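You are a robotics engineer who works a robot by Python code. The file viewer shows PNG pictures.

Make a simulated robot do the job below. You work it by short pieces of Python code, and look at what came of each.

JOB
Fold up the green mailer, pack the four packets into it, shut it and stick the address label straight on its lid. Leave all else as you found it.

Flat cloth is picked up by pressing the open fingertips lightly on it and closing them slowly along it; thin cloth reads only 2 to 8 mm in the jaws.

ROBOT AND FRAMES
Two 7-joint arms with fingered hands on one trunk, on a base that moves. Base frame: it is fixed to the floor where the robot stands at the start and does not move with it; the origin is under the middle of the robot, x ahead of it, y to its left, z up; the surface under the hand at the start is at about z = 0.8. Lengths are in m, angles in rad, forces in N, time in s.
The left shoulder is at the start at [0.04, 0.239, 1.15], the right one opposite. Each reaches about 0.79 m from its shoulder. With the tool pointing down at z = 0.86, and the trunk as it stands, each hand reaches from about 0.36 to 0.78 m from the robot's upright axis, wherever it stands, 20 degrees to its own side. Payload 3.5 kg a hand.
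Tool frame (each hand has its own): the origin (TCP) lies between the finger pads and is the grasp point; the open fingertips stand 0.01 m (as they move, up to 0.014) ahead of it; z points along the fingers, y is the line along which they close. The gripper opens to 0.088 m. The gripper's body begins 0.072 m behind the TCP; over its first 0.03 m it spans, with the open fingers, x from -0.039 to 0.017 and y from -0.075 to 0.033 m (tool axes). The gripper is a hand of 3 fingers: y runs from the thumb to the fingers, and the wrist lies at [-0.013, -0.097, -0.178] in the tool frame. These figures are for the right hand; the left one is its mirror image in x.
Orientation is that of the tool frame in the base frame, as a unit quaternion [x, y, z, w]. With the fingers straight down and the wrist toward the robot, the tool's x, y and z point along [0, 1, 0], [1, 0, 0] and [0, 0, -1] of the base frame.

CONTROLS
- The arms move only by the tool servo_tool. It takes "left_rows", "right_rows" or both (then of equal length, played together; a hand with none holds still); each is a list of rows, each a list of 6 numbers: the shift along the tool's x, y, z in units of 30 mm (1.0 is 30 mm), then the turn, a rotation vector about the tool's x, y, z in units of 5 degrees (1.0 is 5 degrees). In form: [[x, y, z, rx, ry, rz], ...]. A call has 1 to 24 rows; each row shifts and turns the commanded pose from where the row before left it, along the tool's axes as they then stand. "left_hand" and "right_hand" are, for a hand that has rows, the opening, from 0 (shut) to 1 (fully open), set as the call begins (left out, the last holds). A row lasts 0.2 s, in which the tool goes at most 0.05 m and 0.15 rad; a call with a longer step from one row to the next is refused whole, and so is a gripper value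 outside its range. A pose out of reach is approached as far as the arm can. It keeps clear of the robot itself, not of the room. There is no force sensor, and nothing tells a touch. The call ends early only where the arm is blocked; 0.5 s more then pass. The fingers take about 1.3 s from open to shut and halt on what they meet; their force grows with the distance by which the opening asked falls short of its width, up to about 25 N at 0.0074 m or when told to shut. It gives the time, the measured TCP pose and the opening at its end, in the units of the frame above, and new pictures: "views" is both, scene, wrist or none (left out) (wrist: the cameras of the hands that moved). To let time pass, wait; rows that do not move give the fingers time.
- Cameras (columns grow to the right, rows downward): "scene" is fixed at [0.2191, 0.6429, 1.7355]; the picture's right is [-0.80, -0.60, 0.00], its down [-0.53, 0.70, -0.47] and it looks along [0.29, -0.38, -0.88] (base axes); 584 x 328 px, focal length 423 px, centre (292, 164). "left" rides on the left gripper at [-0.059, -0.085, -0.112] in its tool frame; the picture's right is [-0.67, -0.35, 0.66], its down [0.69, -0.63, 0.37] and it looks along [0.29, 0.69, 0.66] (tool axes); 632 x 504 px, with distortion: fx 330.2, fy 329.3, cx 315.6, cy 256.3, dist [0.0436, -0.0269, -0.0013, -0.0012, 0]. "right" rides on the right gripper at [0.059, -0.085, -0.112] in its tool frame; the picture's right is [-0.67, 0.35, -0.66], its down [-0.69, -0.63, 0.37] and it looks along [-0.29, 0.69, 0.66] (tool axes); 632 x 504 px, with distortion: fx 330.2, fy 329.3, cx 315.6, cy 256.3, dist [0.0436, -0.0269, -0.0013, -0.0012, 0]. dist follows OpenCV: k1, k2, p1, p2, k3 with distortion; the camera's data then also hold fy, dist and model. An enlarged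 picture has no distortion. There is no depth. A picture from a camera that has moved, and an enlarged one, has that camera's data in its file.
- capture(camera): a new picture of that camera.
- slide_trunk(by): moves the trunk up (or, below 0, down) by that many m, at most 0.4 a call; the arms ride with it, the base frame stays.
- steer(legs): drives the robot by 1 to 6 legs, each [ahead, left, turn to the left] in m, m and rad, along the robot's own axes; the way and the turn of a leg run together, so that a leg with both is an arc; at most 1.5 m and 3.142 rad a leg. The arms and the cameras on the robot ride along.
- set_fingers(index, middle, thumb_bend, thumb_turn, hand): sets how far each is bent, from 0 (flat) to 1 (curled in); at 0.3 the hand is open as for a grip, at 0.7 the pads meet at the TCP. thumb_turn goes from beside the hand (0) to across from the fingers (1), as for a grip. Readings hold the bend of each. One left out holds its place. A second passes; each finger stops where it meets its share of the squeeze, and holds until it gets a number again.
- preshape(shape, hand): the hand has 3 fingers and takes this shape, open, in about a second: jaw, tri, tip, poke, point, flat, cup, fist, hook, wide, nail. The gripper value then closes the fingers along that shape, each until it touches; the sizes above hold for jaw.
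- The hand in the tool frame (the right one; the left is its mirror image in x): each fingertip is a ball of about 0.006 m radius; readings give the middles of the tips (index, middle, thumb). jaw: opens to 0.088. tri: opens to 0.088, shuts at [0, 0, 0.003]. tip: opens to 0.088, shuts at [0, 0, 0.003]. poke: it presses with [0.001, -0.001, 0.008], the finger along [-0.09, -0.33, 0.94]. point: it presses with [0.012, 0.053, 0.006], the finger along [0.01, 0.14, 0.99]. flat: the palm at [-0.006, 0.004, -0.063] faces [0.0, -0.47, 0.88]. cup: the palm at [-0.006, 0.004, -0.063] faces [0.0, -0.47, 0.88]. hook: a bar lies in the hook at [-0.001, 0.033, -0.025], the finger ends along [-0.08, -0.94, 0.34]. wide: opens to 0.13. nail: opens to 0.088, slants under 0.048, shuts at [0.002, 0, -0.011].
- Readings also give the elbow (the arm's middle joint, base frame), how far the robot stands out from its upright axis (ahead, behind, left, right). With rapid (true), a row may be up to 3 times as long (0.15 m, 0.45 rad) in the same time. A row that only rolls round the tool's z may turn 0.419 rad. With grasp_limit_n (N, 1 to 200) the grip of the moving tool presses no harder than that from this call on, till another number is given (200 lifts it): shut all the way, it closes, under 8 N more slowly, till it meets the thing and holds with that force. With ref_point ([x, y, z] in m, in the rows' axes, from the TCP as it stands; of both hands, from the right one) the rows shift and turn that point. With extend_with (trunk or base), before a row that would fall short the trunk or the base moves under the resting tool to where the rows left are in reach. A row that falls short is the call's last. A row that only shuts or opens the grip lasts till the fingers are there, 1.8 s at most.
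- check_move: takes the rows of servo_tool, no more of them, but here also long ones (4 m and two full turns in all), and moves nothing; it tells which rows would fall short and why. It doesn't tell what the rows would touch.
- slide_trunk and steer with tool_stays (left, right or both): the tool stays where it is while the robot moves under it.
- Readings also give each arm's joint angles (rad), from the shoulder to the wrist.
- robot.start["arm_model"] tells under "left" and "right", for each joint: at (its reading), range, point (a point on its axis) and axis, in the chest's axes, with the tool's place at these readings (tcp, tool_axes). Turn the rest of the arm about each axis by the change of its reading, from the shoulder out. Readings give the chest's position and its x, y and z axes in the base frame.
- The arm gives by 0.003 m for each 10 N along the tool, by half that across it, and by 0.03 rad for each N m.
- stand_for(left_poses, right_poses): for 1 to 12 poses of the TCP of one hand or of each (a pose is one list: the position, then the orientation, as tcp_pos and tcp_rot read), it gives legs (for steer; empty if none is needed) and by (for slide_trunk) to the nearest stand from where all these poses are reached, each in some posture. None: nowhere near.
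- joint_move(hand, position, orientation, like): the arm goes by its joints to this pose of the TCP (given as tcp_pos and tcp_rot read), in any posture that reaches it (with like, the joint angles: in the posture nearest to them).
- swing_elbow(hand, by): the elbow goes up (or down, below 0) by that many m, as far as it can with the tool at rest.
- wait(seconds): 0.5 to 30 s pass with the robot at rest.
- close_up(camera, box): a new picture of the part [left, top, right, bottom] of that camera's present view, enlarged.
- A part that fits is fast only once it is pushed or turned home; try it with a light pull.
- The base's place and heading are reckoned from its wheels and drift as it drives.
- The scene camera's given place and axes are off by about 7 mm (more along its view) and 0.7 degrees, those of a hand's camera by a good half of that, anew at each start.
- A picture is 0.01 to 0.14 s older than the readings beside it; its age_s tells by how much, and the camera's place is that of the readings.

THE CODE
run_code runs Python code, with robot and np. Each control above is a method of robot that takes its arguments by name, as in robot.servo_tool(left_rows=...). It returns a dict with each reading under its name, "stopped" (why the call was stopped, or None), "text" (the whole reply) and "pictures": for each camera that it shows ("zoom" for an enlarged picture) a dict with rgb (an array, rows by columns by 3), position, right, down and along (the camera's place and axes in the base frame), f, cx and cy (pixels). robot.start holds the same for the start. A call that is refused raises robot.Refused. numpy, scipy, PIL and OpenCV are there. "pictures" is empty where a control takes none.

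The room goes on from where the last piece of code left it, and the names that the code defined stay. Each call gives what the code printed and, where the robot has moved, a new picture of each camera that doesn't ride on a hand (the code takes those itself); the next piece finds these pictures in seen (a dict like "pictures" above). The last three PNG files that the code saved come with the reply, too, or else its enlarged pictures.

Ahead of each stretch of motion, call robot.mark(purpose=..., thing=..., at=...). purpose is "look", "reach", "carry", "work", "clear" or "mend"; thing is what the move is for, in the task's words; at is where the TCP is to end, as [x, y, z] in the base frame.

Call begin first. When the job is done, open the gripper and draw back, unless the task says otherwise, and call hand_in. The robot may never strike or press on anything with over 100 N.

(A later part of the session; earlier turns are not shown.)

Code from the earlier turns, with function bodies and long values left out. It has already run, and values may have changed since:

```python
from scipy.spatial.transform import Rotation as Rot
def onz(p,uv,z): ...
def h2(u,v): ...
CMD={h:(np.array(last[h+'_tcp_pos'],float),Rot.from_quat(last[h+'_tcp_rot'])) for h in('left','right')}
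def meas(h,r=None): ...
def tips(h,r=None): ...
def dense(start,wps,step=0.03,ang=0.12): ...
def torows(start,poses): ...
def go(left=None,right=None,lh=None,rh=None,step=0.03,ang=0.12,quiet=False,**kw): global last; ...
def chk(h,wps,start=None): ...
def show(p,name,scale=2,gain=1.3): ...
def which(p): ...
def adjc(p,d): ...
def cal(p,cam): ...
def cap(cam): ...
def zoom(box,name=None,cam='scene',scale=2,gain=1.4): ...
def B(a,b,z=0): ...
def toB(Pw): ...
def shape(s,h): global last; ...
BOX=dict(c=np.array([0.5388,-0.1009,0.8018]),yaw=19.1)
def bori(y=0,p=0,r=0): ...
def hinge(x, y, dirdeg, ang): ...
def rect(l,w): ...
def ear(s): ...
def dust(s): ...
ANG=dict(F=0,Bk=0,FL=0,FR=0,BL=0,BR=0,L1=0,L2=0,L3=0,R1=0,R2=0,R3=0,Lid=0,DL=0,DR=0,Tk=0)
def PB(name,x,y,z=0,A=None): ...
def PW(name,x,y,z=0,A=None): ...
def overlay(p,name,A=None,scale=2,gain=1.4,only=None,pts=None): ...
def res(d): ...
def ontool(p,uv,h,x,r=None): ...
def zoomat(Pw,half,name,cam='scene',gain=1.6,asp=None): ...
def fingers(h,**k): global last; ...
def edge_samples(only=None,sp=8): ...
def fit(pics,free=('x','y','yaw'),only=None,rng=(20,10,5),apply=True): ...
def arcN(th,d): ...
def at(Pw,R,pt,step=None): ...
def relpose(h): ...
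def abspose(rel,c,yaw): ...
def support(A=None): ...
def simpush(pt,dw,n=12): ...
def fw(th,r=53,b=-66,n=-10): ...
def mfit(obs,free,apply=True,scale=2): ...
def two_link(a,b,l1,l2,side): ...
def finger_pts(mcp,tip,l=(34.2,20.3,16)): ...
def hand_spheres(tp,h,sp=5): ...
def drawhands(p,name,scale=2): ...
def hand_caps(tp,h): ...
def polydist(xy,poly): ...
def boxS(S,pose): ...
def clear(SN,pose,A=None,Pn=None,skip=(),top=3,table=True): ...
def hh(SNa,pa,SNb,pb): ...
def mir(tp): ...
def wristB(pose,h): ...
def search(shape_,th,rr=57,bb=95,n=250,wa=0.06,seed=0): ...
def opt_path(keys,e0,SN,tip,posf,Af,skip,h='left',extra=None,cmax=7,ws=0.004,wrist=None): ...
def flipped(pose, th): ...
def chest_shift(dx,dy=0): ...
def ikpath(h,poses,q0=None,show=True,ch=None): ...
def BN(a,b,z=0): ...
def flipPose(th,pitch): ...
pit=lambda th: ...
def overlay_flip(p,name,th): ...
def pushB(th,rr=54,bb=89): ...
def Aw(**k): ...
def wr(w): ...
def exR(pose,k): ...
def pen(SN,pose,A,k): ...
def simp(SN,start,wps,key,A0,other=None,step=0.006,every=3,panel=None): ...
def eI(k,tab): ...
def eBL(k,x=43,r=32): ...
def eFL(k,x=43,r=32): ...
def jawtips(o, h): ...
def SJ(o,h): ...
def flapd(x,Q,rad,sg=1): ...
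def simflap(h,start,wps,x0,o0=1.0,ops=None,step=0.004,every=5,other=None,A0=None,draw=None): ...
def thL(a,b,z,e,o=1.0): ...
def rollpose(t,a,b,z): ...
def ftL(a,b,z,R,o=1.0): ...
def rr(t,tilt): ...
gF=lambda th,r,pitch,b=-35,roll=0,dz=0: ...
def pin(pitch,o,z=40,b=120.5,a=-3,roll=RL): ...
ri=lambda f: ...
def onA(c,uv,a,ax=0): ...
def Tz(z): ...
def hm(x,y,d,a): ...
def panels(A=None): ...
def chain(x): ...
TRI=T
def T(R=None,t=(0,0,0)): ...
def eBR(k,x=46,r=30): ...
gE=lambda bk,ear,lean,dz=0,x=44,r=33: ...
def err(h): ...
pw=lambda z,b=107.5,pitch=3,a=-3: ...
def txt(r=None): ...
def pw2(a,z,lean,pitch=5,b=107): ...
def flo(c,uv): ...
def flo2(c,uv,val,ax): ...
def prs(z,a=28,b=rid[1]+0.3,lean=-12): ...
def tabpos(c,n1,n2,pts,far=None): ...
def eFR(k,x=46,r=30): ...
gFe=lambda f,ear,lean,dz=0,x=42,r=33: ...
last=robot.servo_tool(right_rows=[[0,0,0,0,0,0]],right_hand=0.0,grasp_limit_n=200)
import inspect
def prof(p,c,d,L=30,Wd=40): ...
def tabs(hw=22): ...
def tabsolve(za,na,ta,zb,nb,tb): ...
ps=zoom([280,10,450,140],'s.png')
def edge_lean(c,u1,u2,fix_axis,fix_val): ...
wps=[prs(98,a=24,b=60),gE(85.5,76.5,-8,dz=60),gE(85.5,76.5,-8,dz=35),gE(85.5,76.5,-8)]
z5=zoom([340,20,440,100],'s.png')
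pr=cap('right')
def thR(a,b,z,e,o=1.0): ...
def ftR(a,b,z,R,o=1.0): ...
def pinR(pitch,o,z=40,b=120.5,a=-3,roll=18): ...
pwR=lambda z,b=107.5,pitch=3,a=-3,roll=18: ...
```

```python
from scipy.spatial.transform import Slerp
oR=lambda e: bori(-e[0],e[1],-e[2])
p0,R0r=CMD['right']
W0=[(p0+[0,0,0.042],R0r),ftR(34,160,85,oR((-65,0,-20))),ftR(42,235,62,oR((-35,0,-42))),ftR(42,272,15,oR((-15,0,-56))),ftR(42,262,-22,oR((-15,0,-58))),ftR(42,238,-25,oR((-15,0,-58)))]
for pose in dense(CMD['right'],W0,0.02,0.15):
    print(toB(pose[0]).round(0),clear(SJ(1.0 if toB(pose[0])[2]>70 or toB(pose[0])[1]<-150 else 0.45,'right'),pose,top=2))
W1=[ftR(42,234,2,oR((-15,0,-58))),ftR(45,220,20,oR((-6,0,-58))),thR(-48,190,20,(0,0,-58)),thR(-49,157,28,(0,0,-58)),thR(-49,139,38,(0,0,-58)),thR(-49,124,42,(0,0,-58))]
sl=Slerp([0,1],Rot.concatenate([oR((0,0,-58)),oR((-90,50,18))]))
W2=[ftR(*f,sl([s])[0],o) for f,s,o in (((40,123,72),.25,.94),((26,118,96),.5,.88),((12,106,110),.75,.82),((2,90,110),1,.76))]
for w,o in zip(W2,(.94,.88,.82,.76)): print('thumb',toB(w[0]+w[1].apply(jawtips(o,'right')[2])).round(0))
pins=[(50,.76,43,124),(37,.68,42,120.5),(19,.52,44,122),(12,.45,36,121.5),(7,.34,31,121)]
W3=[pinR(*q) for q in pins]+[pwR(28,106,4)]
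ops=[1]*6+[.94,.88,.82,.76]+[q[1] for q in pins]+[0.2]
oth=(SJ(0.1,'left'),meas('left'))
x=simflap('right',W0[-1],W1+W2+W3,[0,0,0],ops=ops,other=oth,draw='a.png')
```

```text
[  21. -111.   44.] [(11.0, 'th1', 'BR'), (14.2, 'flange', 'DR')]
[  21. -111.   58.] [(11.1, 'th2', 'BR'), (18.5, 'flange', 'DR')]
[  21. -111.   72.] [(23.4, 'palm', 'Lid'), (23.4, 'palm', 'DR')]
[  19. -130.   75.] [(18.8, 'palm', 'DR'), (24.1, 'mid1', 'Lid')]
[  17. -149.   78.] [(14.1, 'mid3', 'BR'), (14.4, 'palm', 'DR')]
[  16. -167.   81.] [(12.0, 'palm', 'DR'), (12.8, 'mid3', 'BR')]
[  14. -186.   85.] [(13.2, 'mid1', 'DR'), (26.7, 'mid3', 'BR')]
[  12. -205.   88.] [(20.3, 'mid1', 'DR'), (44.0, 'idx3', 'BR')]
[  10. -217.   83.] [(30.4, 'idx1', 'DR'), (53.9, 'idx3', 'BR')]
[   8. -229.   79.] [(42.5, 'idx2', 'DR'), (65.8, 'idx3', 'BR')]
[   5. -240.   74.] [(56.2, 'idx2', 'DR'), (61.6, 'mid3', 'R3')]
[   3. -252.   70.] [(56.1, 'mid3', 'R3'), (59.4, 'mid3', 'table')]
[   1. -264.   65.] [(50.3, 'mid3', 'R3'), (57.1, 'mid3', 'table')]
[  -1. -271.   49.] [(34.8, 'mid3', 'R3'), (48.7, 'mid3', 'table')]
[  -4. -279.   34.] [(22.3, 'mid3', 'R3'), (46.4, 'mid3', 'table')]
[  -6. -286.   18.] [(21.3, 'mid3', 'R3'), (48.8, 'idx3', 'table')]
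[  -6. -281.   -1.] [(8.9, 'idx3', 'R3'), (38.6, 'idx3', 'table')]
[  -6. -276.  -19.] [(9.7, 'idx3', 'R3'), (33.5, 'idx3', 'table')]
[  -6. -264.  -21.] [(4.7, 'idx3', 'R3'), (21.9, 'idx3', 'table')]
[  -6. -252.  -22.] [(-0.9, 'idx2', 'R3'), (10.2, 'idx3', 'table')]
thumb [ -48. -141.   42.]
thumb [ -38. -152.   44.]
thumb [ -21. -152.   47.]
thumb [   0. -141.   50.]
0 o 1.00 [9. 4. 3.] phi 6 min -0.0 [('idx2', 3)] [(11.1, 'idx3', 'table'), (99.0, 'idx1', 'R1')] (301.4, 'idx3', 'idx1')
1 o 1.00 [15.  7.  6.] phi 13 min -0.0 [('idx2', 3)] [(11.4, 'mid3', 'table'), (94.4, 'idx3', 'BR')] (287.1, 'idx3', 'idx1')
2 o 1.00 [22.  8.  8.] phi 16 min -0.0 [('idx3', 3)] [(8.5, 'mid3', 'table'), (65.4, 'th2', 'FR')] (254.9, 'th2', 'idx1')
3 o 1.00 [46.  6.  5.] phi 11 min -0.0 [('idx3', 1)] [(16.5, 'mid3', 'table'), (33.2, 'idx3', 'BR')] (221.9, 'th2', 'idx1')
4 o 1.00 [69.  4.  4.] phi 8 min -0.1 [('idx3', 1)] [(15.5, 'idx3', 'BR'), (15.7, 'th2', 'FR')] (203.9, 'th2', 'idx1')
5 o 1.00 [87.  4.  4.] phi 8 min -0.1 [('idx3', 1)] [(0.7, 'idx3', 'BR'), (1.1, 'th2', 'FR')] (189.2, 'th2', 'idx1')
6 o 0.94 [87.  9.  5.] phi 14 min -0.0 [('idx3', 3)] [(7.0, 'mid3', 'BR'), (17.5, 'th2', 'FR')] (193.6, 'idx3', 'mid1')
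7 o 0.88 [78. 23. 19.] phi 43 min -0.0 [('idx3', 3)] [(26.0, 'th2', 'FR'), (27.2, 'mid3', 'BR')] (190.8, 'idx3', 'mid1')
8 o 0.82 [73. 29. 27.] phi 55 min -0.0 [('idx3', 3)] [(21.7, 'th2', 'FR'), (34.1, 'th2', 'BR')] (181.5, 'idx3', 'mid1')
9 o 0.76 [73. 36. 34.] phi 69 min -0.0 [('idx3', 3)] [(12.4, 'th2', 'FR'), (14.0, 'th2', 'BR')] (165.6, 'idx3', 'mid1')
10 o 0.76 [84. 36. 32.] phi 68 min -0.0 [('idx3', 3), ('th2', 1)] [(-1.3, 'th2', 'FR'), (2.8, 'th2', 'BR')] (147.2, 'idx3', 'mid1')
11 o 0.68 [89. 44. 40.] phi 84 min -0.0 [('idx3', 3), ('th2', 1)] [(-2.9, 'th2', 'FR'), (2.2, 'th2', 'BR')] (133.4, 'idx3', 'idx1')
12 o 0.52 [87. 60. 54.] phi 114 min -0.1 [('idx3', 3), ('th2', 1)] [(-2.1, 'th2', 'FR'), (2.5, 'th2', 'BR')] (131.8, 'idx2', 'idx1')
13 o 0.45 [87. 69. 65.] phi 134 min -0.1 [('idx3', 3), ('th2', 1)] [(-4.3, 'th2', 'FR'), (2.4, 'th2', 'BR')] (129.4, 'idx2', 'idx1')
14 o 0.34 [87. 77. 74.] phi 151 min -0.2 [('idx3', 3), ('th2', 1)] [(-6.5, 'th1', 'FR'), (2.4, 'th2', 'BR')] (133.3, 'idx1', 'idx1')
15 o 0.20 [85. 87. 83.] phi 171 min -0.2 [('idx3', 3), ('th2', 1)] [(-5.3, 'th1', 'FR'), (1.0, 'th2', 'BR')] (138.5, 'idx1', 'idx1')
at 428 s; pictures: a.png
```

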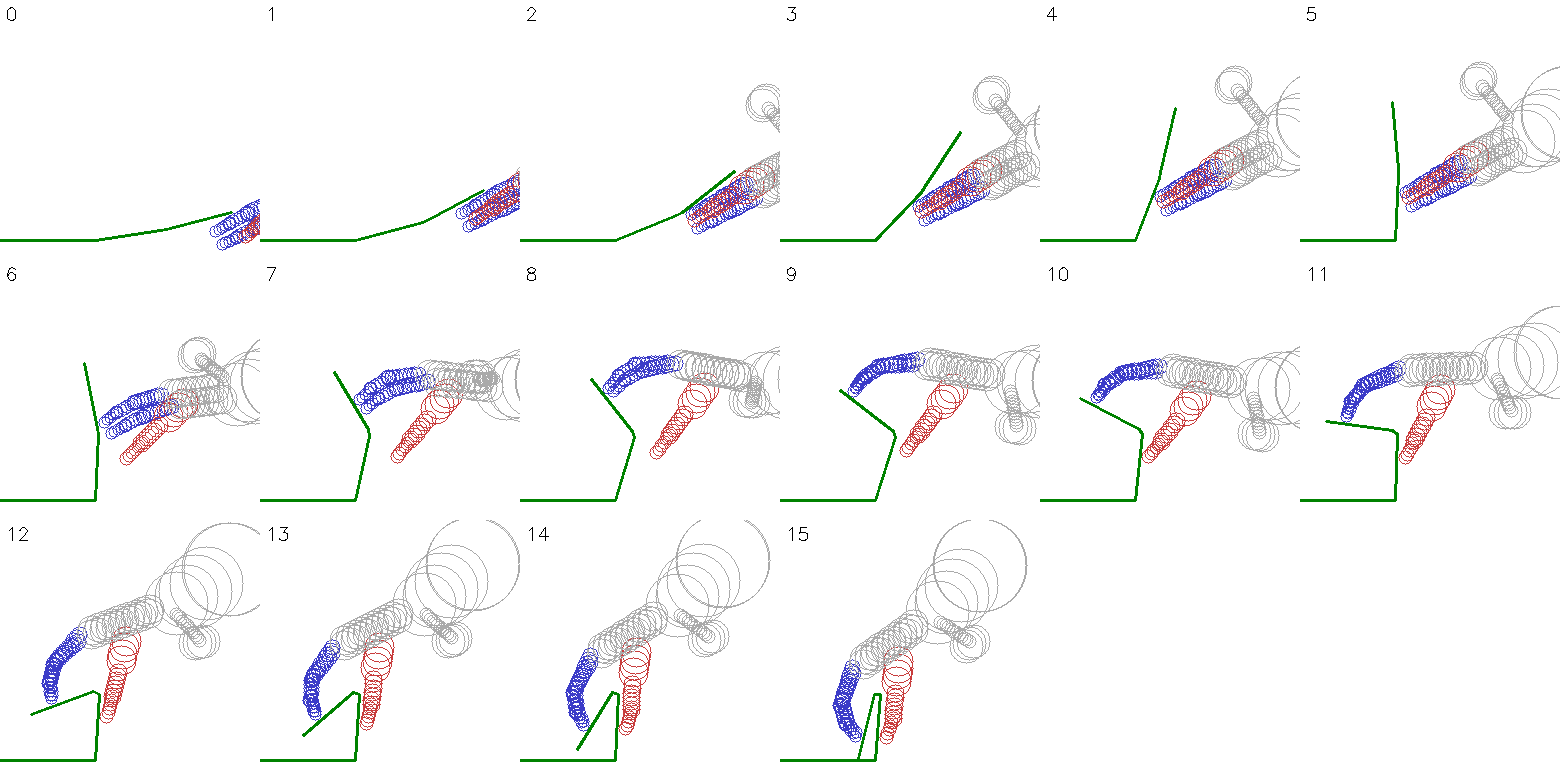

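```python
Rn=bori(90,0,-5)
Wn=[(B(18,-109,35),Rn),(B(-12,-108,38),Rn),(B(-13,-85,42),Rn),(B(-10,-92,80),Rn)]
W0=[ftR(20,150,90,oR((-68,0,-20))),ftR(40,235,62,oR((-35,0,-42))),ftR(42,272,15,oR((-15,0,-56))),ftR(42,262,-22,oR((-15,0,-58))),ftR(42,240,-26,oR((-15,0,-58)))]
r=robot.check_move(right_rows=torows(CMD['right'],[w[:2] for w in Wn+W0+W1])); print(r['text'][:400])
print(min((clear(SJ(0.45,'right'),q,top=1,skip=[('th','FR')])[0] for q in dense(Wn[0],Wn[1:],0.005))), min((clear(SJ(1.0,'right'),q,top=1)[0] for q in dense(Wn[-1],W0,0.01))))
if 'every row' in r['text']:
    robot.mark(purpose='work',thing='front right ear of the mailer: nudge in',at=[float(v) for v in Wn[2][0]])
    go(right=[(CMD['right'][0]+[0,0,0.001],CMD['right'][1]),(CMD['right'][0]+[0,0,0.002],CMD['right'][1])],rh=0.45,quiet=True)
    go(right=Wn,step=0.016,quiet=True)
    robot.mark(purpose='reach',thing='right side flap of the mailer',at=[float(v) for v in W0[-1][0]])
    go(right=W0[:-1],rh=1.0,step=0.03,ang=0.14)
    z5=zoom([340,0,480,110],'s.png'); overlay(z5,'s.png')
    pr=cap('right'); overlay(pr,'r.png')
```

```text
every row is in reach
right fingertips at the last pose, as now bent (base frame): [[0.473, -0.236, 0.849], [0.473, -0.244, 0.835], [0.463, -0.237, 0.844]]
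(6.2, 'th2', 'BR') (0.9, 'idx2', 'R3')
right tcp [ 0.4397 -0.3886  0.781 ] err mm [ 0.8  0.4 -1.7] ang [ 0.4  0.2 -0. ] w 0.0791 bend [0.3, 0.3, 0.37, 0.97]
at 439 s; pictures: scene, s.png, r.png
```

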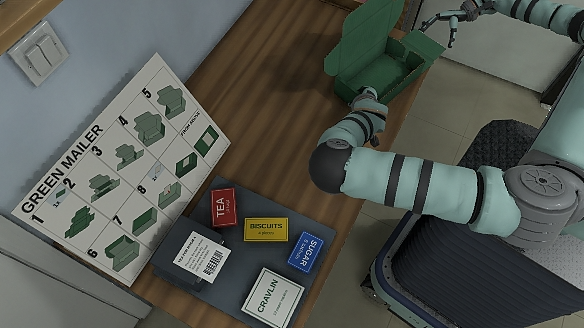

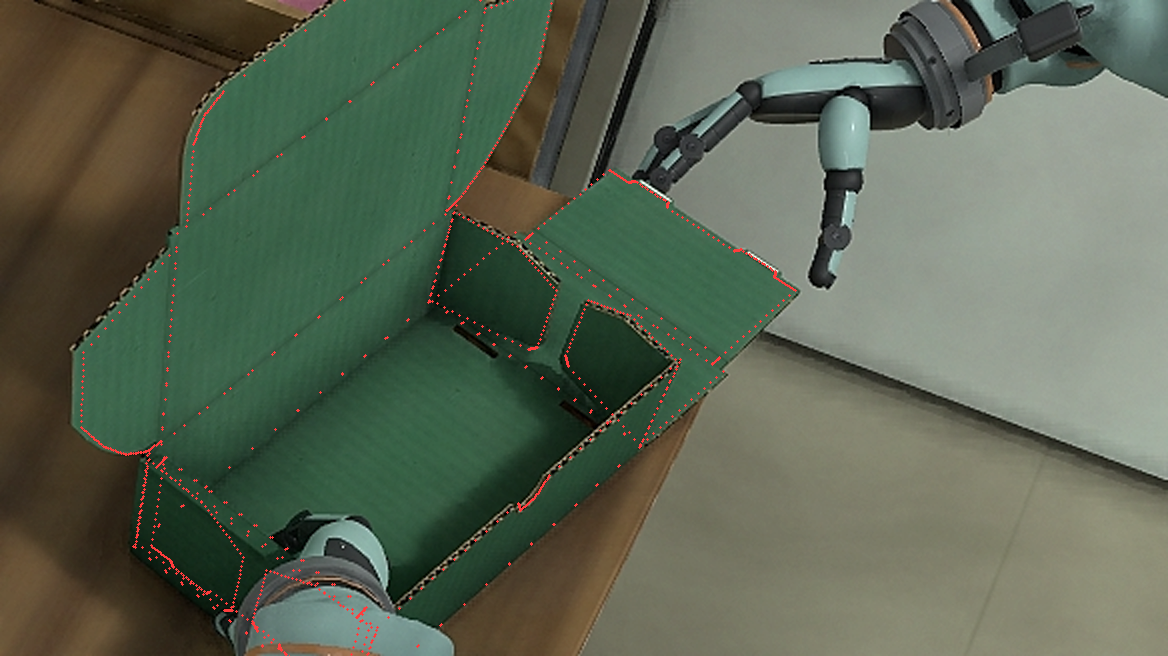

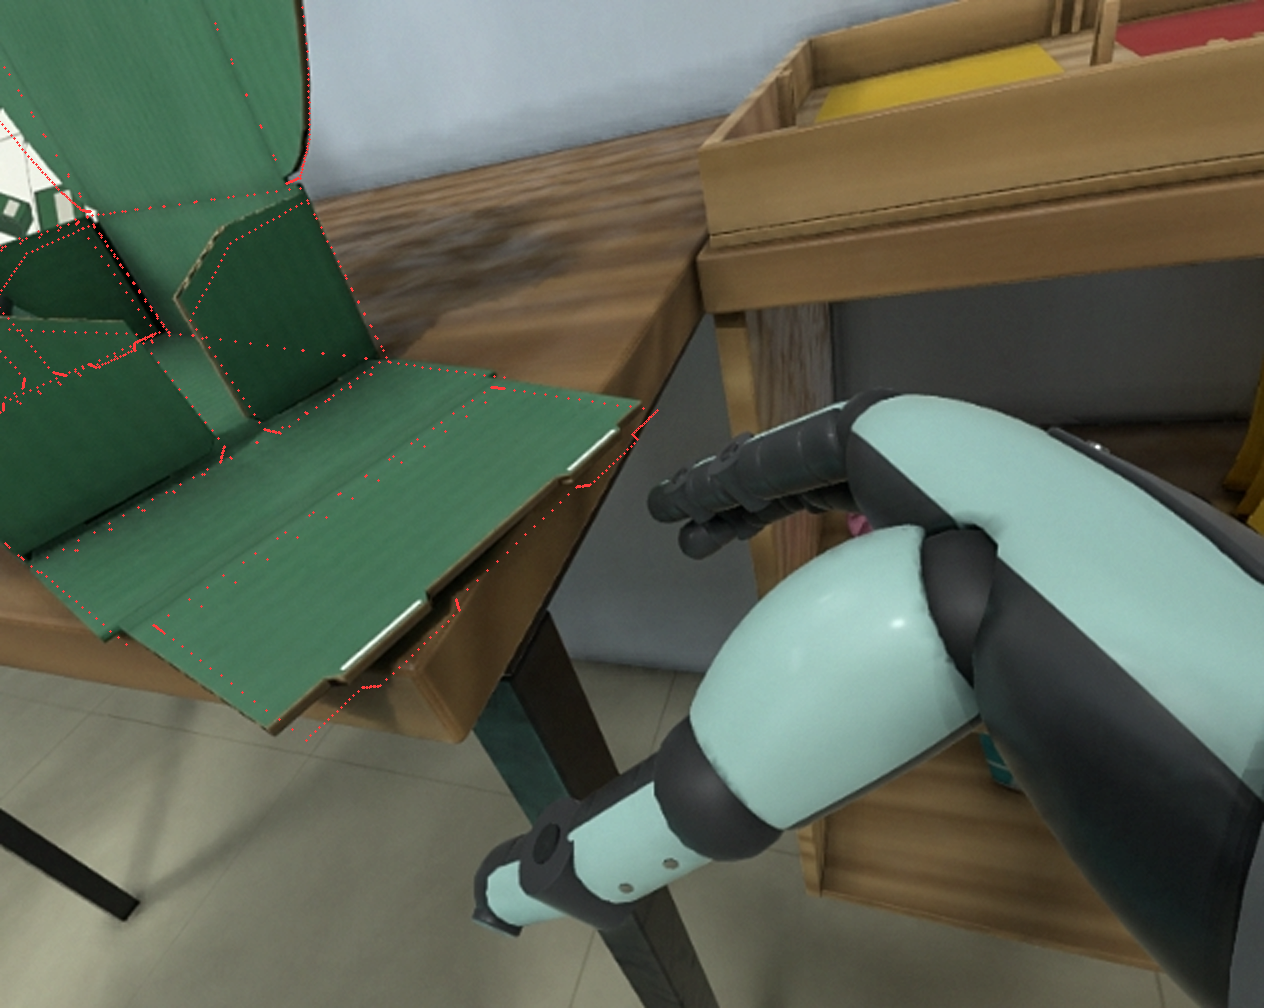

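```python
print(last['right_fingertips'],[toB(t).round(1) for t in tips('right')])
print('R3 front',TRI((z5,(799,293)),(pr,(272,728)))); print('R3 back',TRI((z5,(611,171)),(pr,(641,401))))
print('R1 front',TRI((z5,(728,378)),(pr,(103,636)))); print('R1 back',TRI((z5,(521,233)),(pr,(496,372))))
print('BR far top',TRI((z5,(560,282)),(pr,(178,299))), 'FR far top',TRI((z5,(583,301)),(pr,(128,322))))
print('BR root top',TRI((z5,(456,211)),(pr,(301,184))))
for u in ((703,252),(640,345),(600,400),(405,670)): print('table',flo2(pr,u,-3,2).round(0))
print('table scene',flo2(z5,(569,196),-3,2).round(0),flo2(z5,(482,167),-3,2).round(0))
```

```text
[[0.0052, 0.0491, 0.0021], [-0.0094, 0.0501, 0.0027], [0.0001, -0.0507, 0.0007]] [array([  40.9, -258.5,  -17.6]), array([  43.7, -265.1,  -30.3]), array([ -54.5, -288. ,  -21. ])]
R3 front (array([ -61.5, -242.2,    3.7]), array([0.9, 0.9]))
R3 back (array([  55.8, -243. ,    3.6]), array([0.6, 0.6]))
R1 front (array([ -68.5, -172.7,    2.5]), array([1.8, 1.8]))
R1 back (array([  62. , -176.6,    2.8]), array([0.9, 0.9]))
BR far top (array([   6.2, -118.9,   50.9]), array([0.5, 0.5])) FR far top (array([  -8.6, -117.6,   50.3]), array([0.6, 0.6]))
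BR root top (array([  64.5, -107.6,   65.2]), array([1.9, 1.9]))
table [ 188. -185.   -3.]
table [ 100. -210.   -3.]
table [  64. -220.   -3.]
table [ -38. -248.   -3.]
table scene [  63. -220.   -3.] [ 107. -204.   -3.]
at 439 s; pictures: none, as the robot has not moved
```

```python
pL,RL_=CMD['left']; ax=Rot.from_euler('z',BOX['yaw'],degrees=True).apply([1,0,0])
RLn=Rot.from_rotvec(ax*np.radians(2.5))*RL_
W1a=[ftR(44,242,-24,oR((-15,0,-58))),ftR(44,239,-2,oR((-15,0,-58))),ftR(45,232,13,oR((-11,0,-58))),ftR(45,220,22,oR((-6,0,-58))),thR(-48,190,21,(0,0,-58))]
robot.mark(purpose='work',thing='right side wall of the mailer: lift and fold up',at=[float(v) for v in W1[-1][0]])
go(left=[(pL+[0,0,-0.001],RLn)],right=W1a,step=0.012)
z5=zoom([340,0,480,110],'s.png'); overlay(z5,'s.png',Aw(R1=22,R2=8,R3=8))
pr=cap('right'); show(pr,'r.png')
```

```text
left tcp [ 0.5009 -0.0096  0.8166] err mm [-0.7 -0.7  4. ] ang [0.1 0.8 0.1] w 0.0082 bend [0.7, 0.67, 0.66, 1.0]
right tcp [ 0.4592 -0.3065  0.8233] err mm [-0.  -0.7 -0.7] ang [0.3 0.  0.1] w 0.0802 bend [0.3, 0.3, 0.36, 0.97]
at 445 s; pictures: scene, s.png, r.png
```

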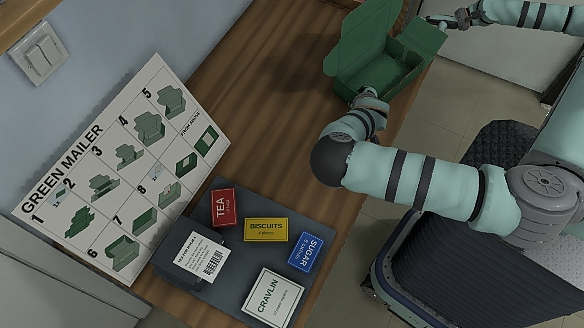

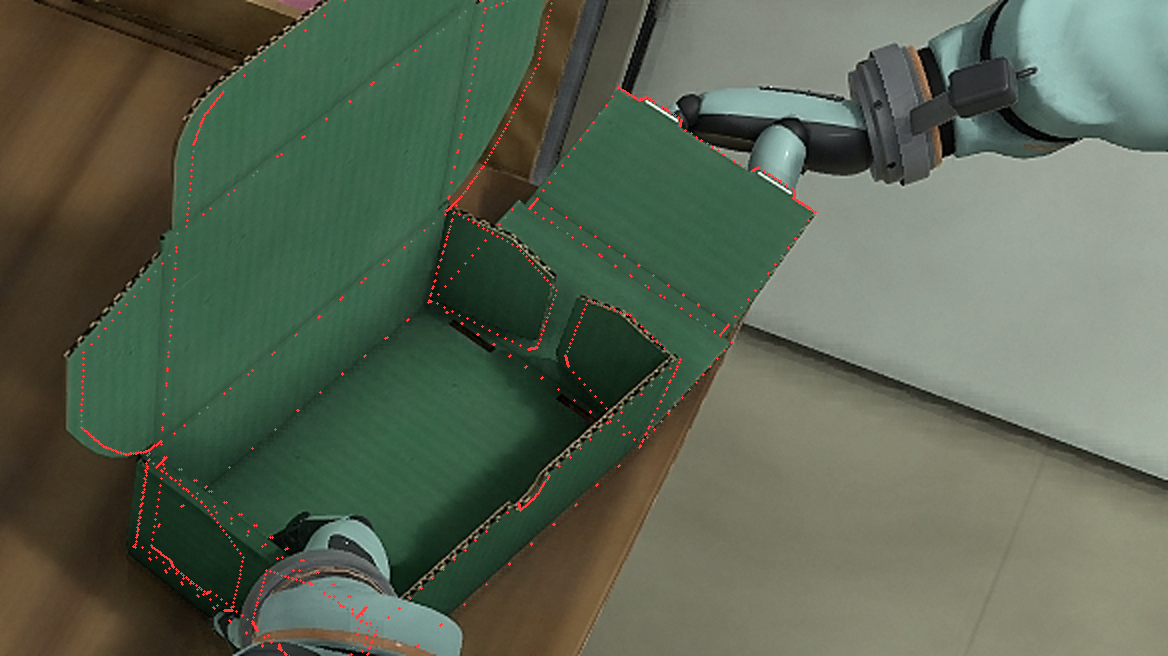

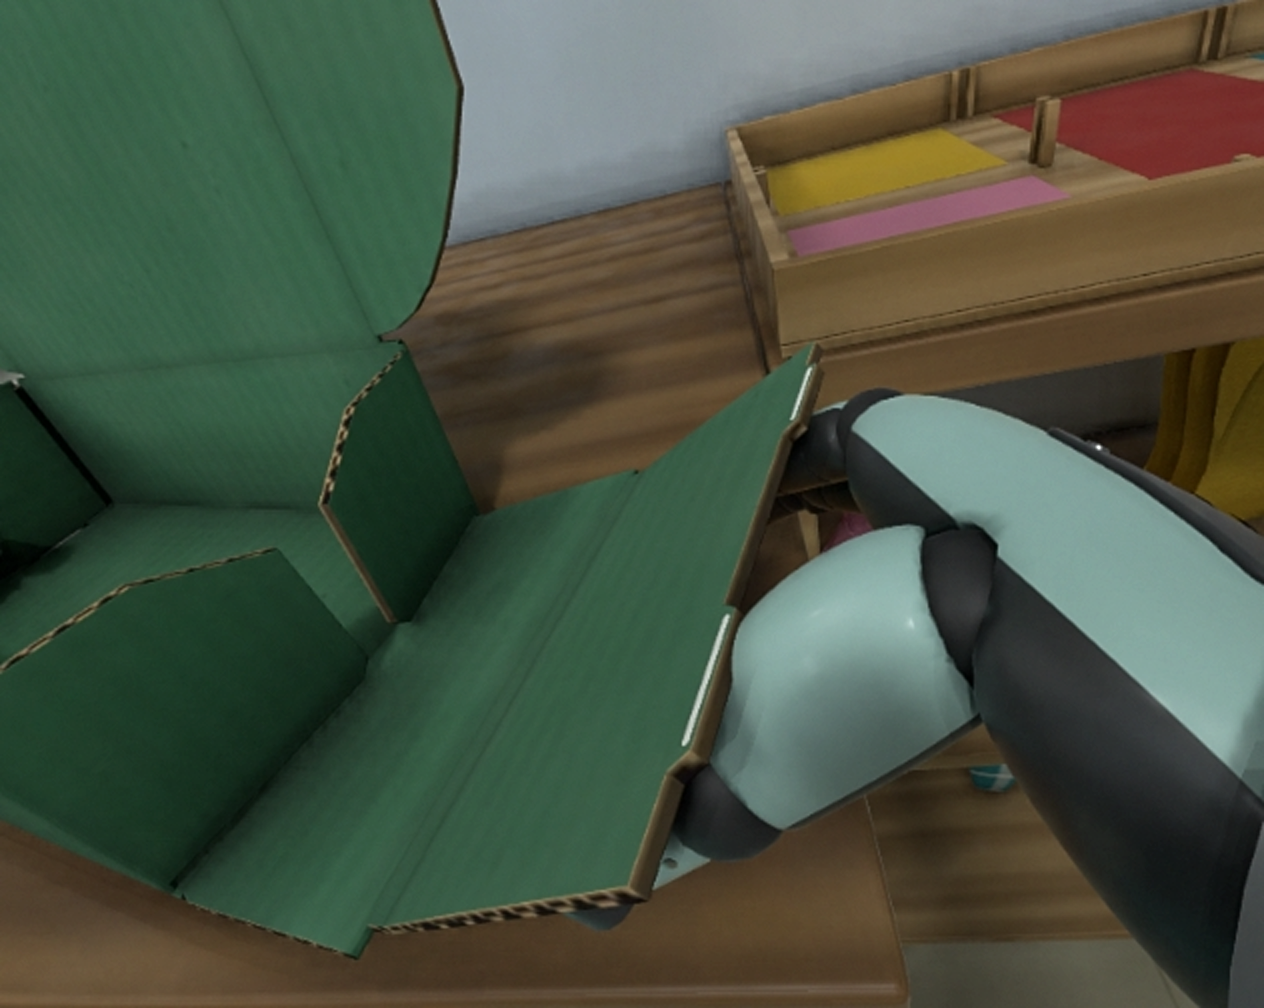

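```python
print('R3 front',TRI((z5,(815,212)),(pr,(632,888)))); print('R3 back',TRI((z5,(617,88)),(pr,(813,346))))
print('R1 front',TRI((z5,(733,338)),(pr,(351,952)))); print('R1 back',TRI((z5,(519,201)),(pr,(636,470))))
print('BR far top',TRI((z5,(556,276)),(pr,(323,502))), 'FR far top',TRI((z5,(578,296)),(pr,(274,549))))
print('BR root top',TRI((z5,(453,207)),(pr,(400,342))))
print('BR root bottom',TRI((z5,(428,303)),(pr,(477,516))))
pl=cap('left'); overlay(pl,'l.png',Aw(R1=22,R2=8,R3=8))
```

```text
R3 front (array([ -58.2, -225.7,   67.1]), array([0.6, 0.6]))
R3 back (array([  58.5, -225.4,   66. ]), array([0.6, 0.6]))
R1 front (array([ -65. , -171.1,   27.7]), array([0.3, 0.3]))
R1 back (array([  64.8, -170.6,   26. ]), array([0.3, 0.3]))
BR far top (array([   8.2, -116.4,   55.6]), array([0.7, 0.7])) FR far top (array([  -7. , -114.6,   54.3]), array([0.3, 0.3]))
BR root top (array([  64.8, -104.7,   69.3]), array([1.7, 1.7]))
BR root bottom (array([  63.8, -104.3,    4.7]), array([0.7, 0.7]))
at 447 s; pictures: l.png
```

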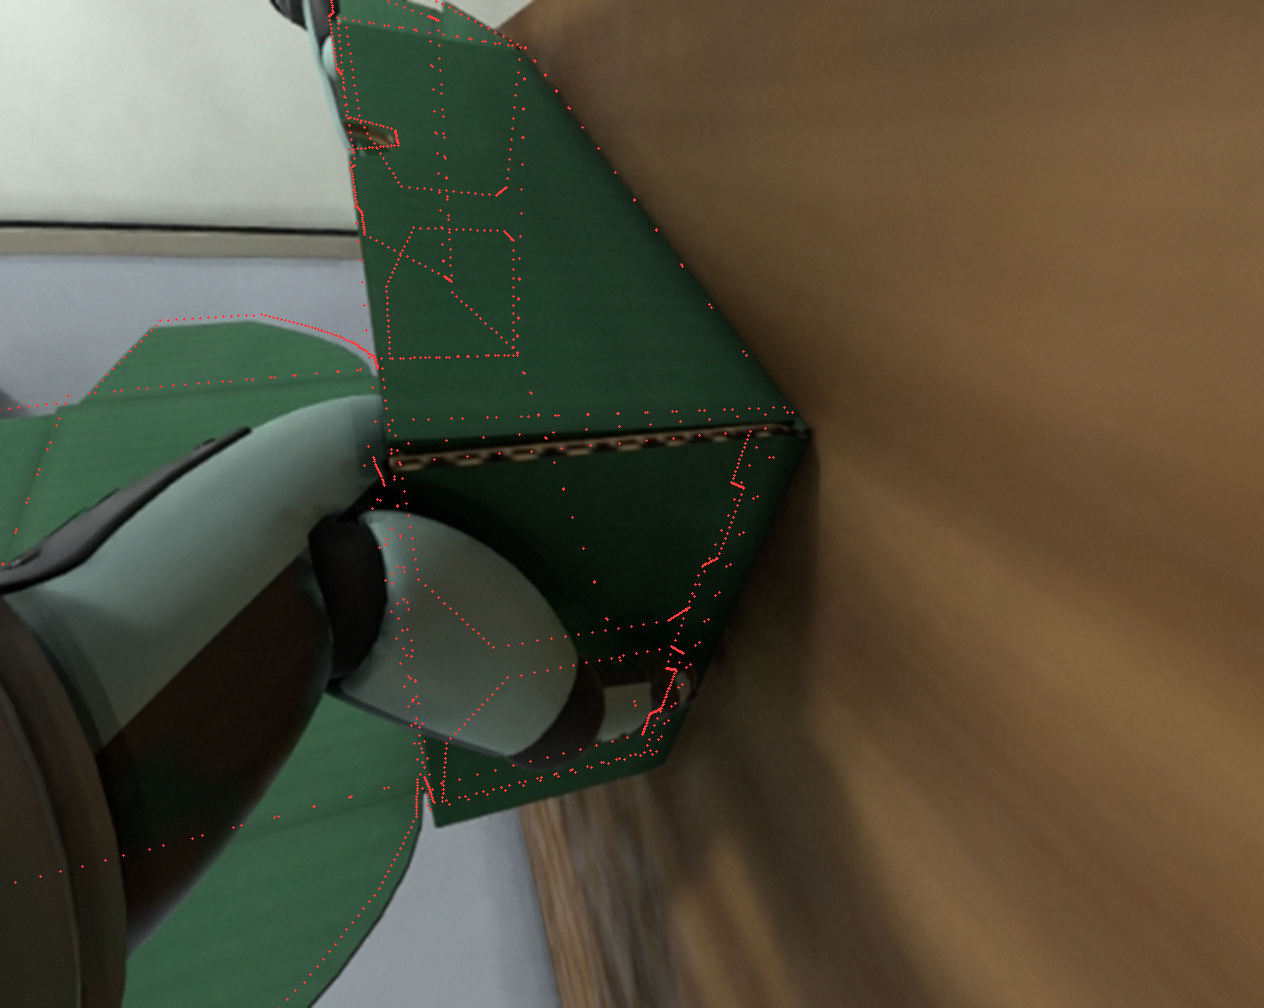

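```python
pm,Rm=meas('left')
S_,N_=SJ(0.1,'left')
for dp in (0,2,4,6,8,10):
    pose=(pm,Rot.from_rotvec(ax*np.radians(dp))*Rm); Q,_=boxS(S_,pose)
    m=np.char.startswith(N_,'th')
    d=np.hypot(Q[m,1]-112.5,np.maximum(Q[m,2]-66,0))-S_[m,3]
    print(dp,[(n,round(d[N_[m]==n].min(),1)) for n in ('thb','th1','th2')],clear(SJ(0.1,'left'),pose,skip=[('','L1'),('','L2'),('','L3'),('','FL'),('','BL')],top=2))
zl=zoom([150,200,330,340],'b.png','left',gain=3.0)
```

```text
0 [('thb', np.float64(0.1)), ('th1', np.float64(4.3)), ('th2', np.float64(-0.1))] [(3.0, 'idx3', 'base'), (6.0, 'idx3', 'table')]
2 [('thb', np.float64(-1.5)), ('th1', np.float64(3.9)), ('th2', np.float64(0.0))] [(2.6, 'idx3', 'base'), (5.6, 'idx3', 'table')]
4 [('thb', np.float64(-3.2)), ('th1', np.float64(3.4)), ('th2', np.float64(0.1))] [(2.3, 'idx3', 'base'), (5.3, 'idx3', 'table')]
6 [('thb', np.float64(-4.9)), ('th1', np.float64(2.4)), ('th2', np.float64(0.2))] [(1.9, 'idx3', 'base'), (4.9, 'idx3', 'table')]
8 [('thb', np.float64(-6.6)), ('th1', np.float64(1.2)), ('th2', np.float64(0.3))] [(1.6, 'idx3', 'base'), (4.6, 'idx3', 'table')]
10 [('thb', np.float64(-8.4)), ('th1', np.float64(-0.0)), ('th2', np.float64(0.3))] [(1.2, 'idx3', 'base'), (4.2, 'idx3', 'table')]
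at 449 s; pictures: b.png
```

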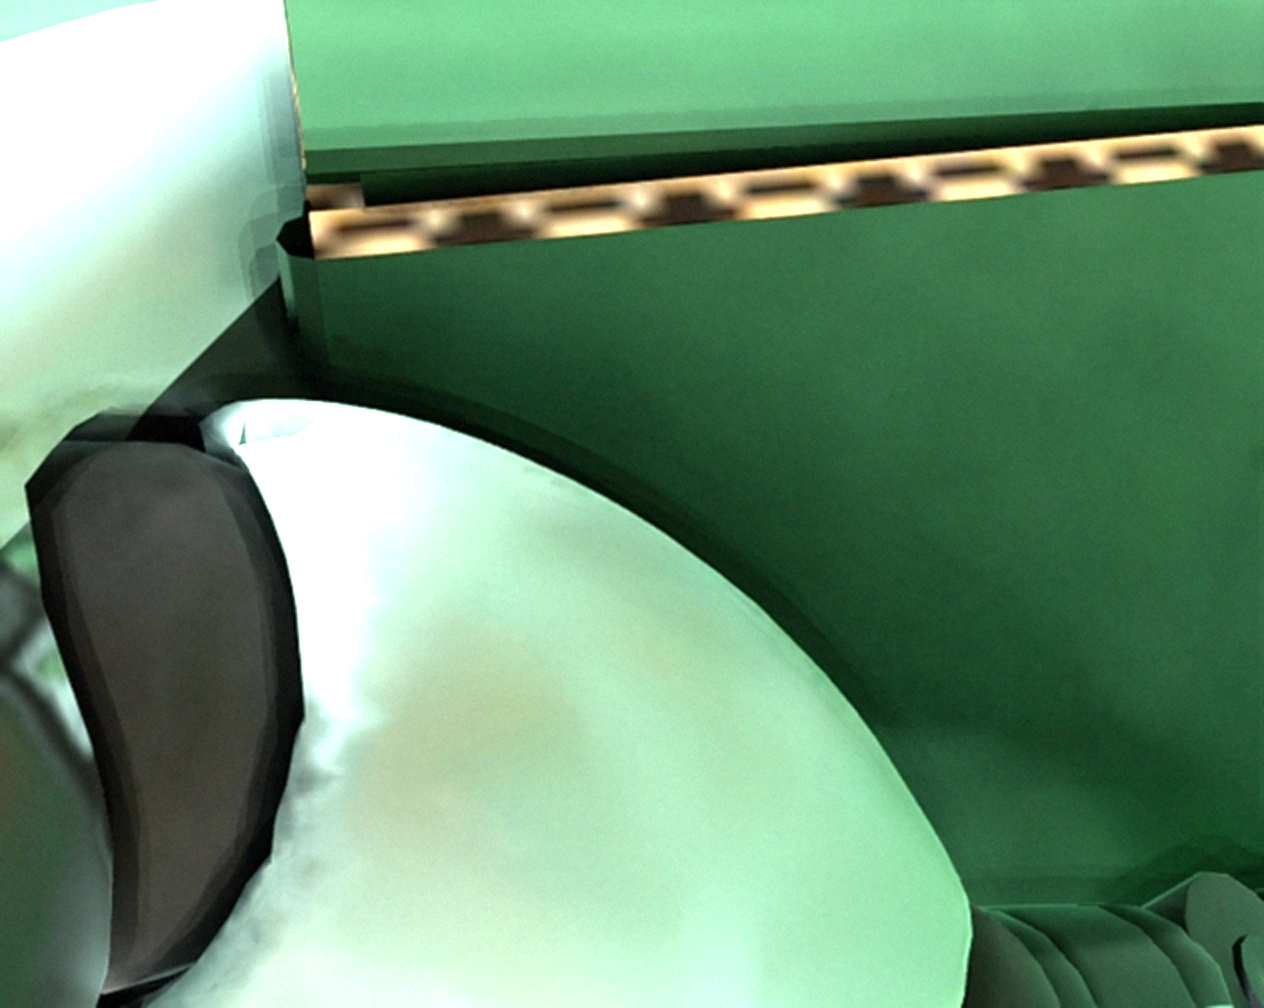

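```python
pL,RL_=CMD['left']; RLn=Rot.from_rotvec(ax*np.radians(5))*RL_
go(left=[(pL,Rot.from_rotvec(ax*np.radians(2.5))*RL_),(pL,RLn)],right=[thR(-48,184,22,(0,0,-58)),thR(-49,157,29,(0,0,-58))],step=0.008)
z5=zoom([340,0,480,110],'s.png'); overlay(z5,'s.png',Aw(R1=46,R2=6,R3=6))
pr=cap('right'); overlay(pr,'r.png',Aw(R1=46,R2=6,R3=6))
pl=cap('left'); overlay(pl,'l.png',Aw(R1=46,R2=6,R3=6))
```

```text
left tcp [ 0.5019 -0.0083  0.8167] err mm [0.3 0.6 4.1] ang [-0.2  0.4 -0.2] w 0.0075 bend [0.69, 0.68, 0.66, 1.0]
right tcp [ 0.4627 -0.2732  0.831 ] err mm [-0.4 -0.2 -1. ] ang [ 0.3 -0.  -0.1] w 0.0799 bend [0.3, 0.3, 0.37, 0.97]
at 453 s; pictures: scene, s.png, r.png, l.png
```

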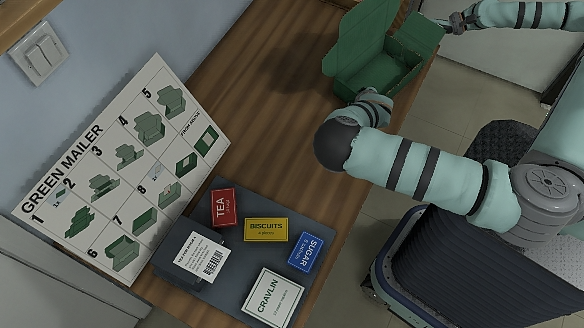

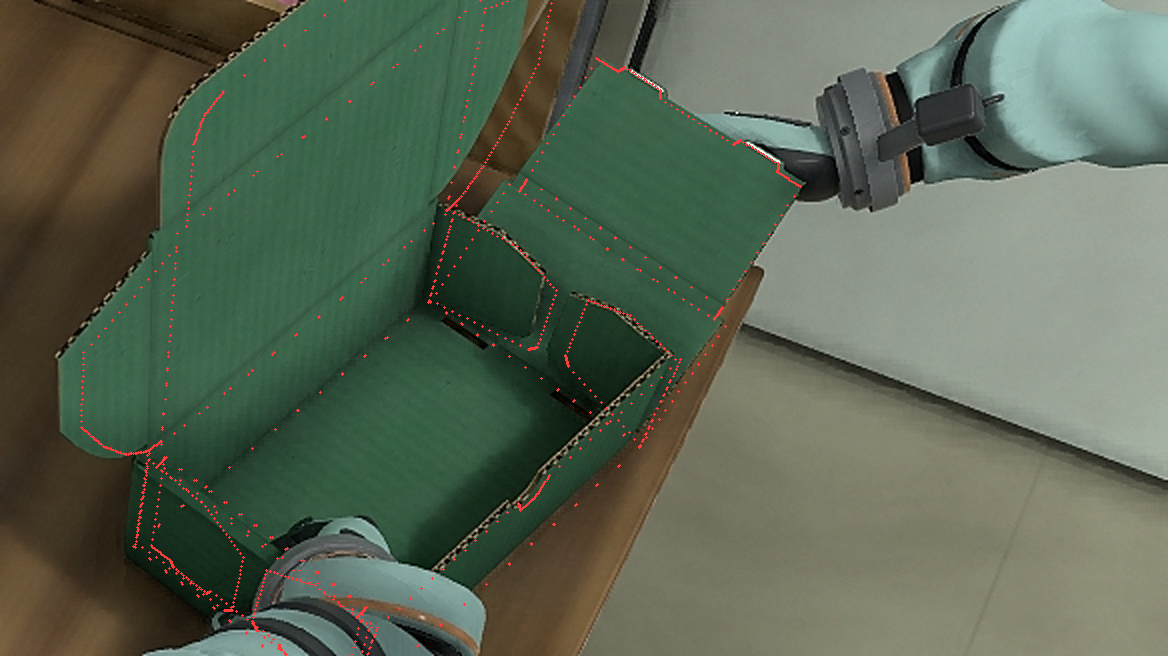

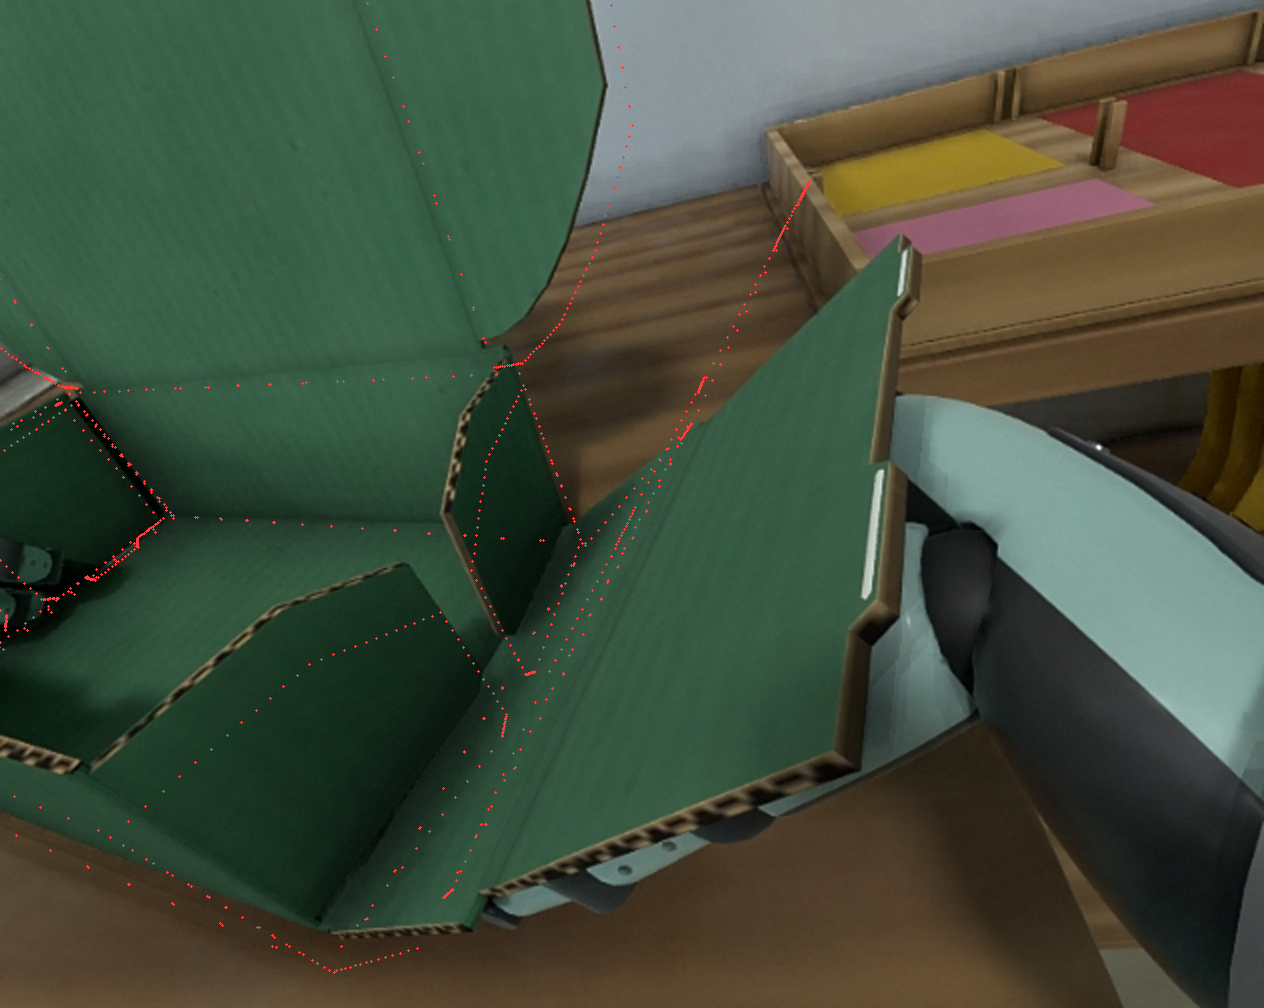

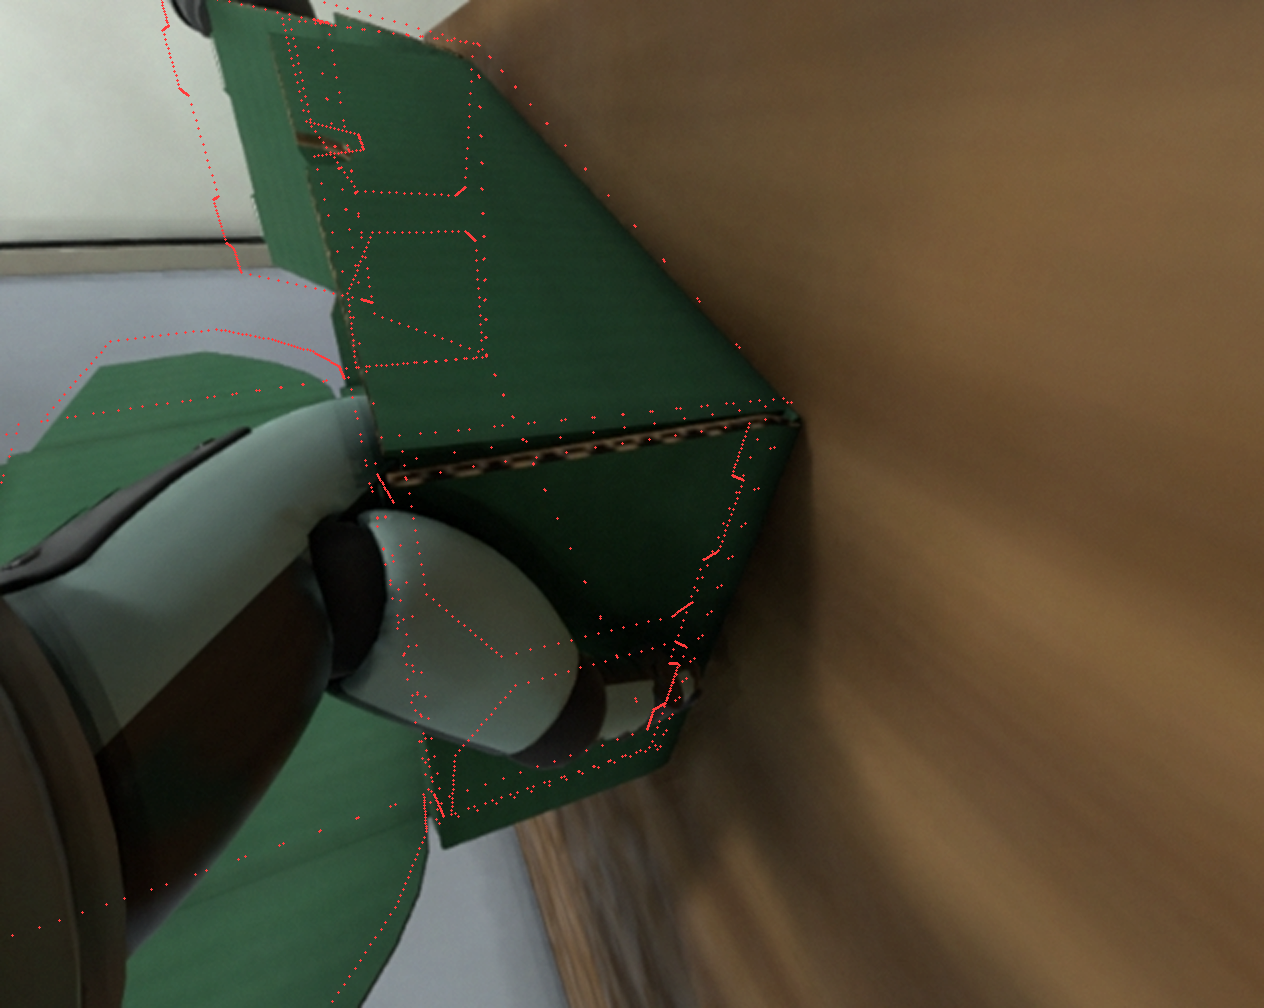

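```python
print('R3 front',TRI((z5,(806,184)),(pr,(838,752)))); print('R3 back',TRI((z5,(601,65)),(pr,(901,235))))
print('R1 front',TRI((z5,(722,322)),(pr,(466,924)))); print('R1 back',TRI((z5,(508,181)),(pr,(696,423))))
print('BR far top',TRI((z5,(544,274)),(pr,(447,514))), 'FR far top',TRI((z5,(569,294)),(pr,(405,565))))
print('BR root top',TRI((z5,(441,204)),(pr,(505,349))))
print('BR root bottom',TRI((z5,(419,301)),(pr,(567,523))))
print('F top right',TRI((z5,(672,353)),(pr,(80,770)),(pl,(270,32))),'F bottom right',TRI((z5,(637,436)),(pr,(320,930)),(pl,(470,57))))
print('L1 back top',TRI((z5,(134,469)),(pl,(445,848))),'bottom',TRI((z5,(125,553)),(pl,(667,763))))
print(toB(meas('left')[0]),[toB(t).round(1) for t in tips('left')])
```

```text
R3 front (array([ -54. , -210.1,   93. ]), array([0.9, 0.9]))
R3 back (array([  62.2, -207.8,   91. ]), array([1.1, 1.1]))
R1 front (array([ -60.7, -159.2,   44.6]), array([0.6, 0.6]))
R1 back (array([  66.9, -157.2,   46.7]), array([0.2, 0.2]))
BR far top (array([  12.5, -112.7,   56.1]), array([0.5, 0.5])) FR far top (array([  -3.6, -111.7,   55.1]), array([0.2, 0.2]))
BR root top (array([  69.8, -101.9,   69.4]), array([1.4, 1.4]))
BR root bottom (array([  68.2, -102.3,    5. ]), array([1.2, 1.2]))
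F top right (array([ -64.6, -103.7,   68.8]), array([0.6, 1.5, 1.1])) F bottom right (array([ -61.8, -106.6,    5.3]), array([1.8, 1.6, 1.8]))
L1 back top (array([ 64.2, 117.7,  64.2]), array([1.2, 1.2])) bottom (array([ 66. , 114.5,  -1.4]), array([0.2, 0.2]))
[  0.5768 109.7776  14.9   ] [array([ -0.4, 101.6,   9.2]), array([ 10.6, 101.7,  18.9]), array([  1.1, 120.2,  14. ])]
at 453 s; pictures: none, as the robot has not moved
```

```python
def shiftbox(da,db,dyaw=0):
    BOX['c']=B(da,db,0); BOX['yaw']=BOX['yaw']+dyaw
shiftbox(2.1,3.3,0.85)
pL,RL_=CMD['left']
go(left=[(pL,Rot.from_rotvec(ax*np.radians(1.5))*RL_),(pL,Rot.from_rotvec(ax*np.radians(3))*RL_)],right=[thR(-49,139,41,(0,0,-58)),thR(-49,125,44,(0,0,-58))],step=0.006)
A_=Aw(R1=85,R2=4,R3=4,FR=88,BR=88)
z5=zoom([340,0,480,110],'s.png'); overlay(z5,'s.png',A_)
pr=cap('right'); overlay(pr,'r.png',A_)
pl=cap('left'); overlay(pl,'l.png',A_)
```

```text
left tcp [ 0.5021 -0.0085  0.8168] err mm [0.5 0.4 4.2] ang [-0.4  0.3  0.2] w 0.007 bend [0.69, 0.68, 0.66, 1.0]
right tcp [ 0.4739 -0.2376  0.845 ] err mm [ 1.7  1.1 -2. ] ang [-0.1  0.1 -0.2] w 0.0869 bend [0.3, 0.3, 0.3, 0.97]
at 455 s; pictures: scene, s.png, r.png, l.png
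```

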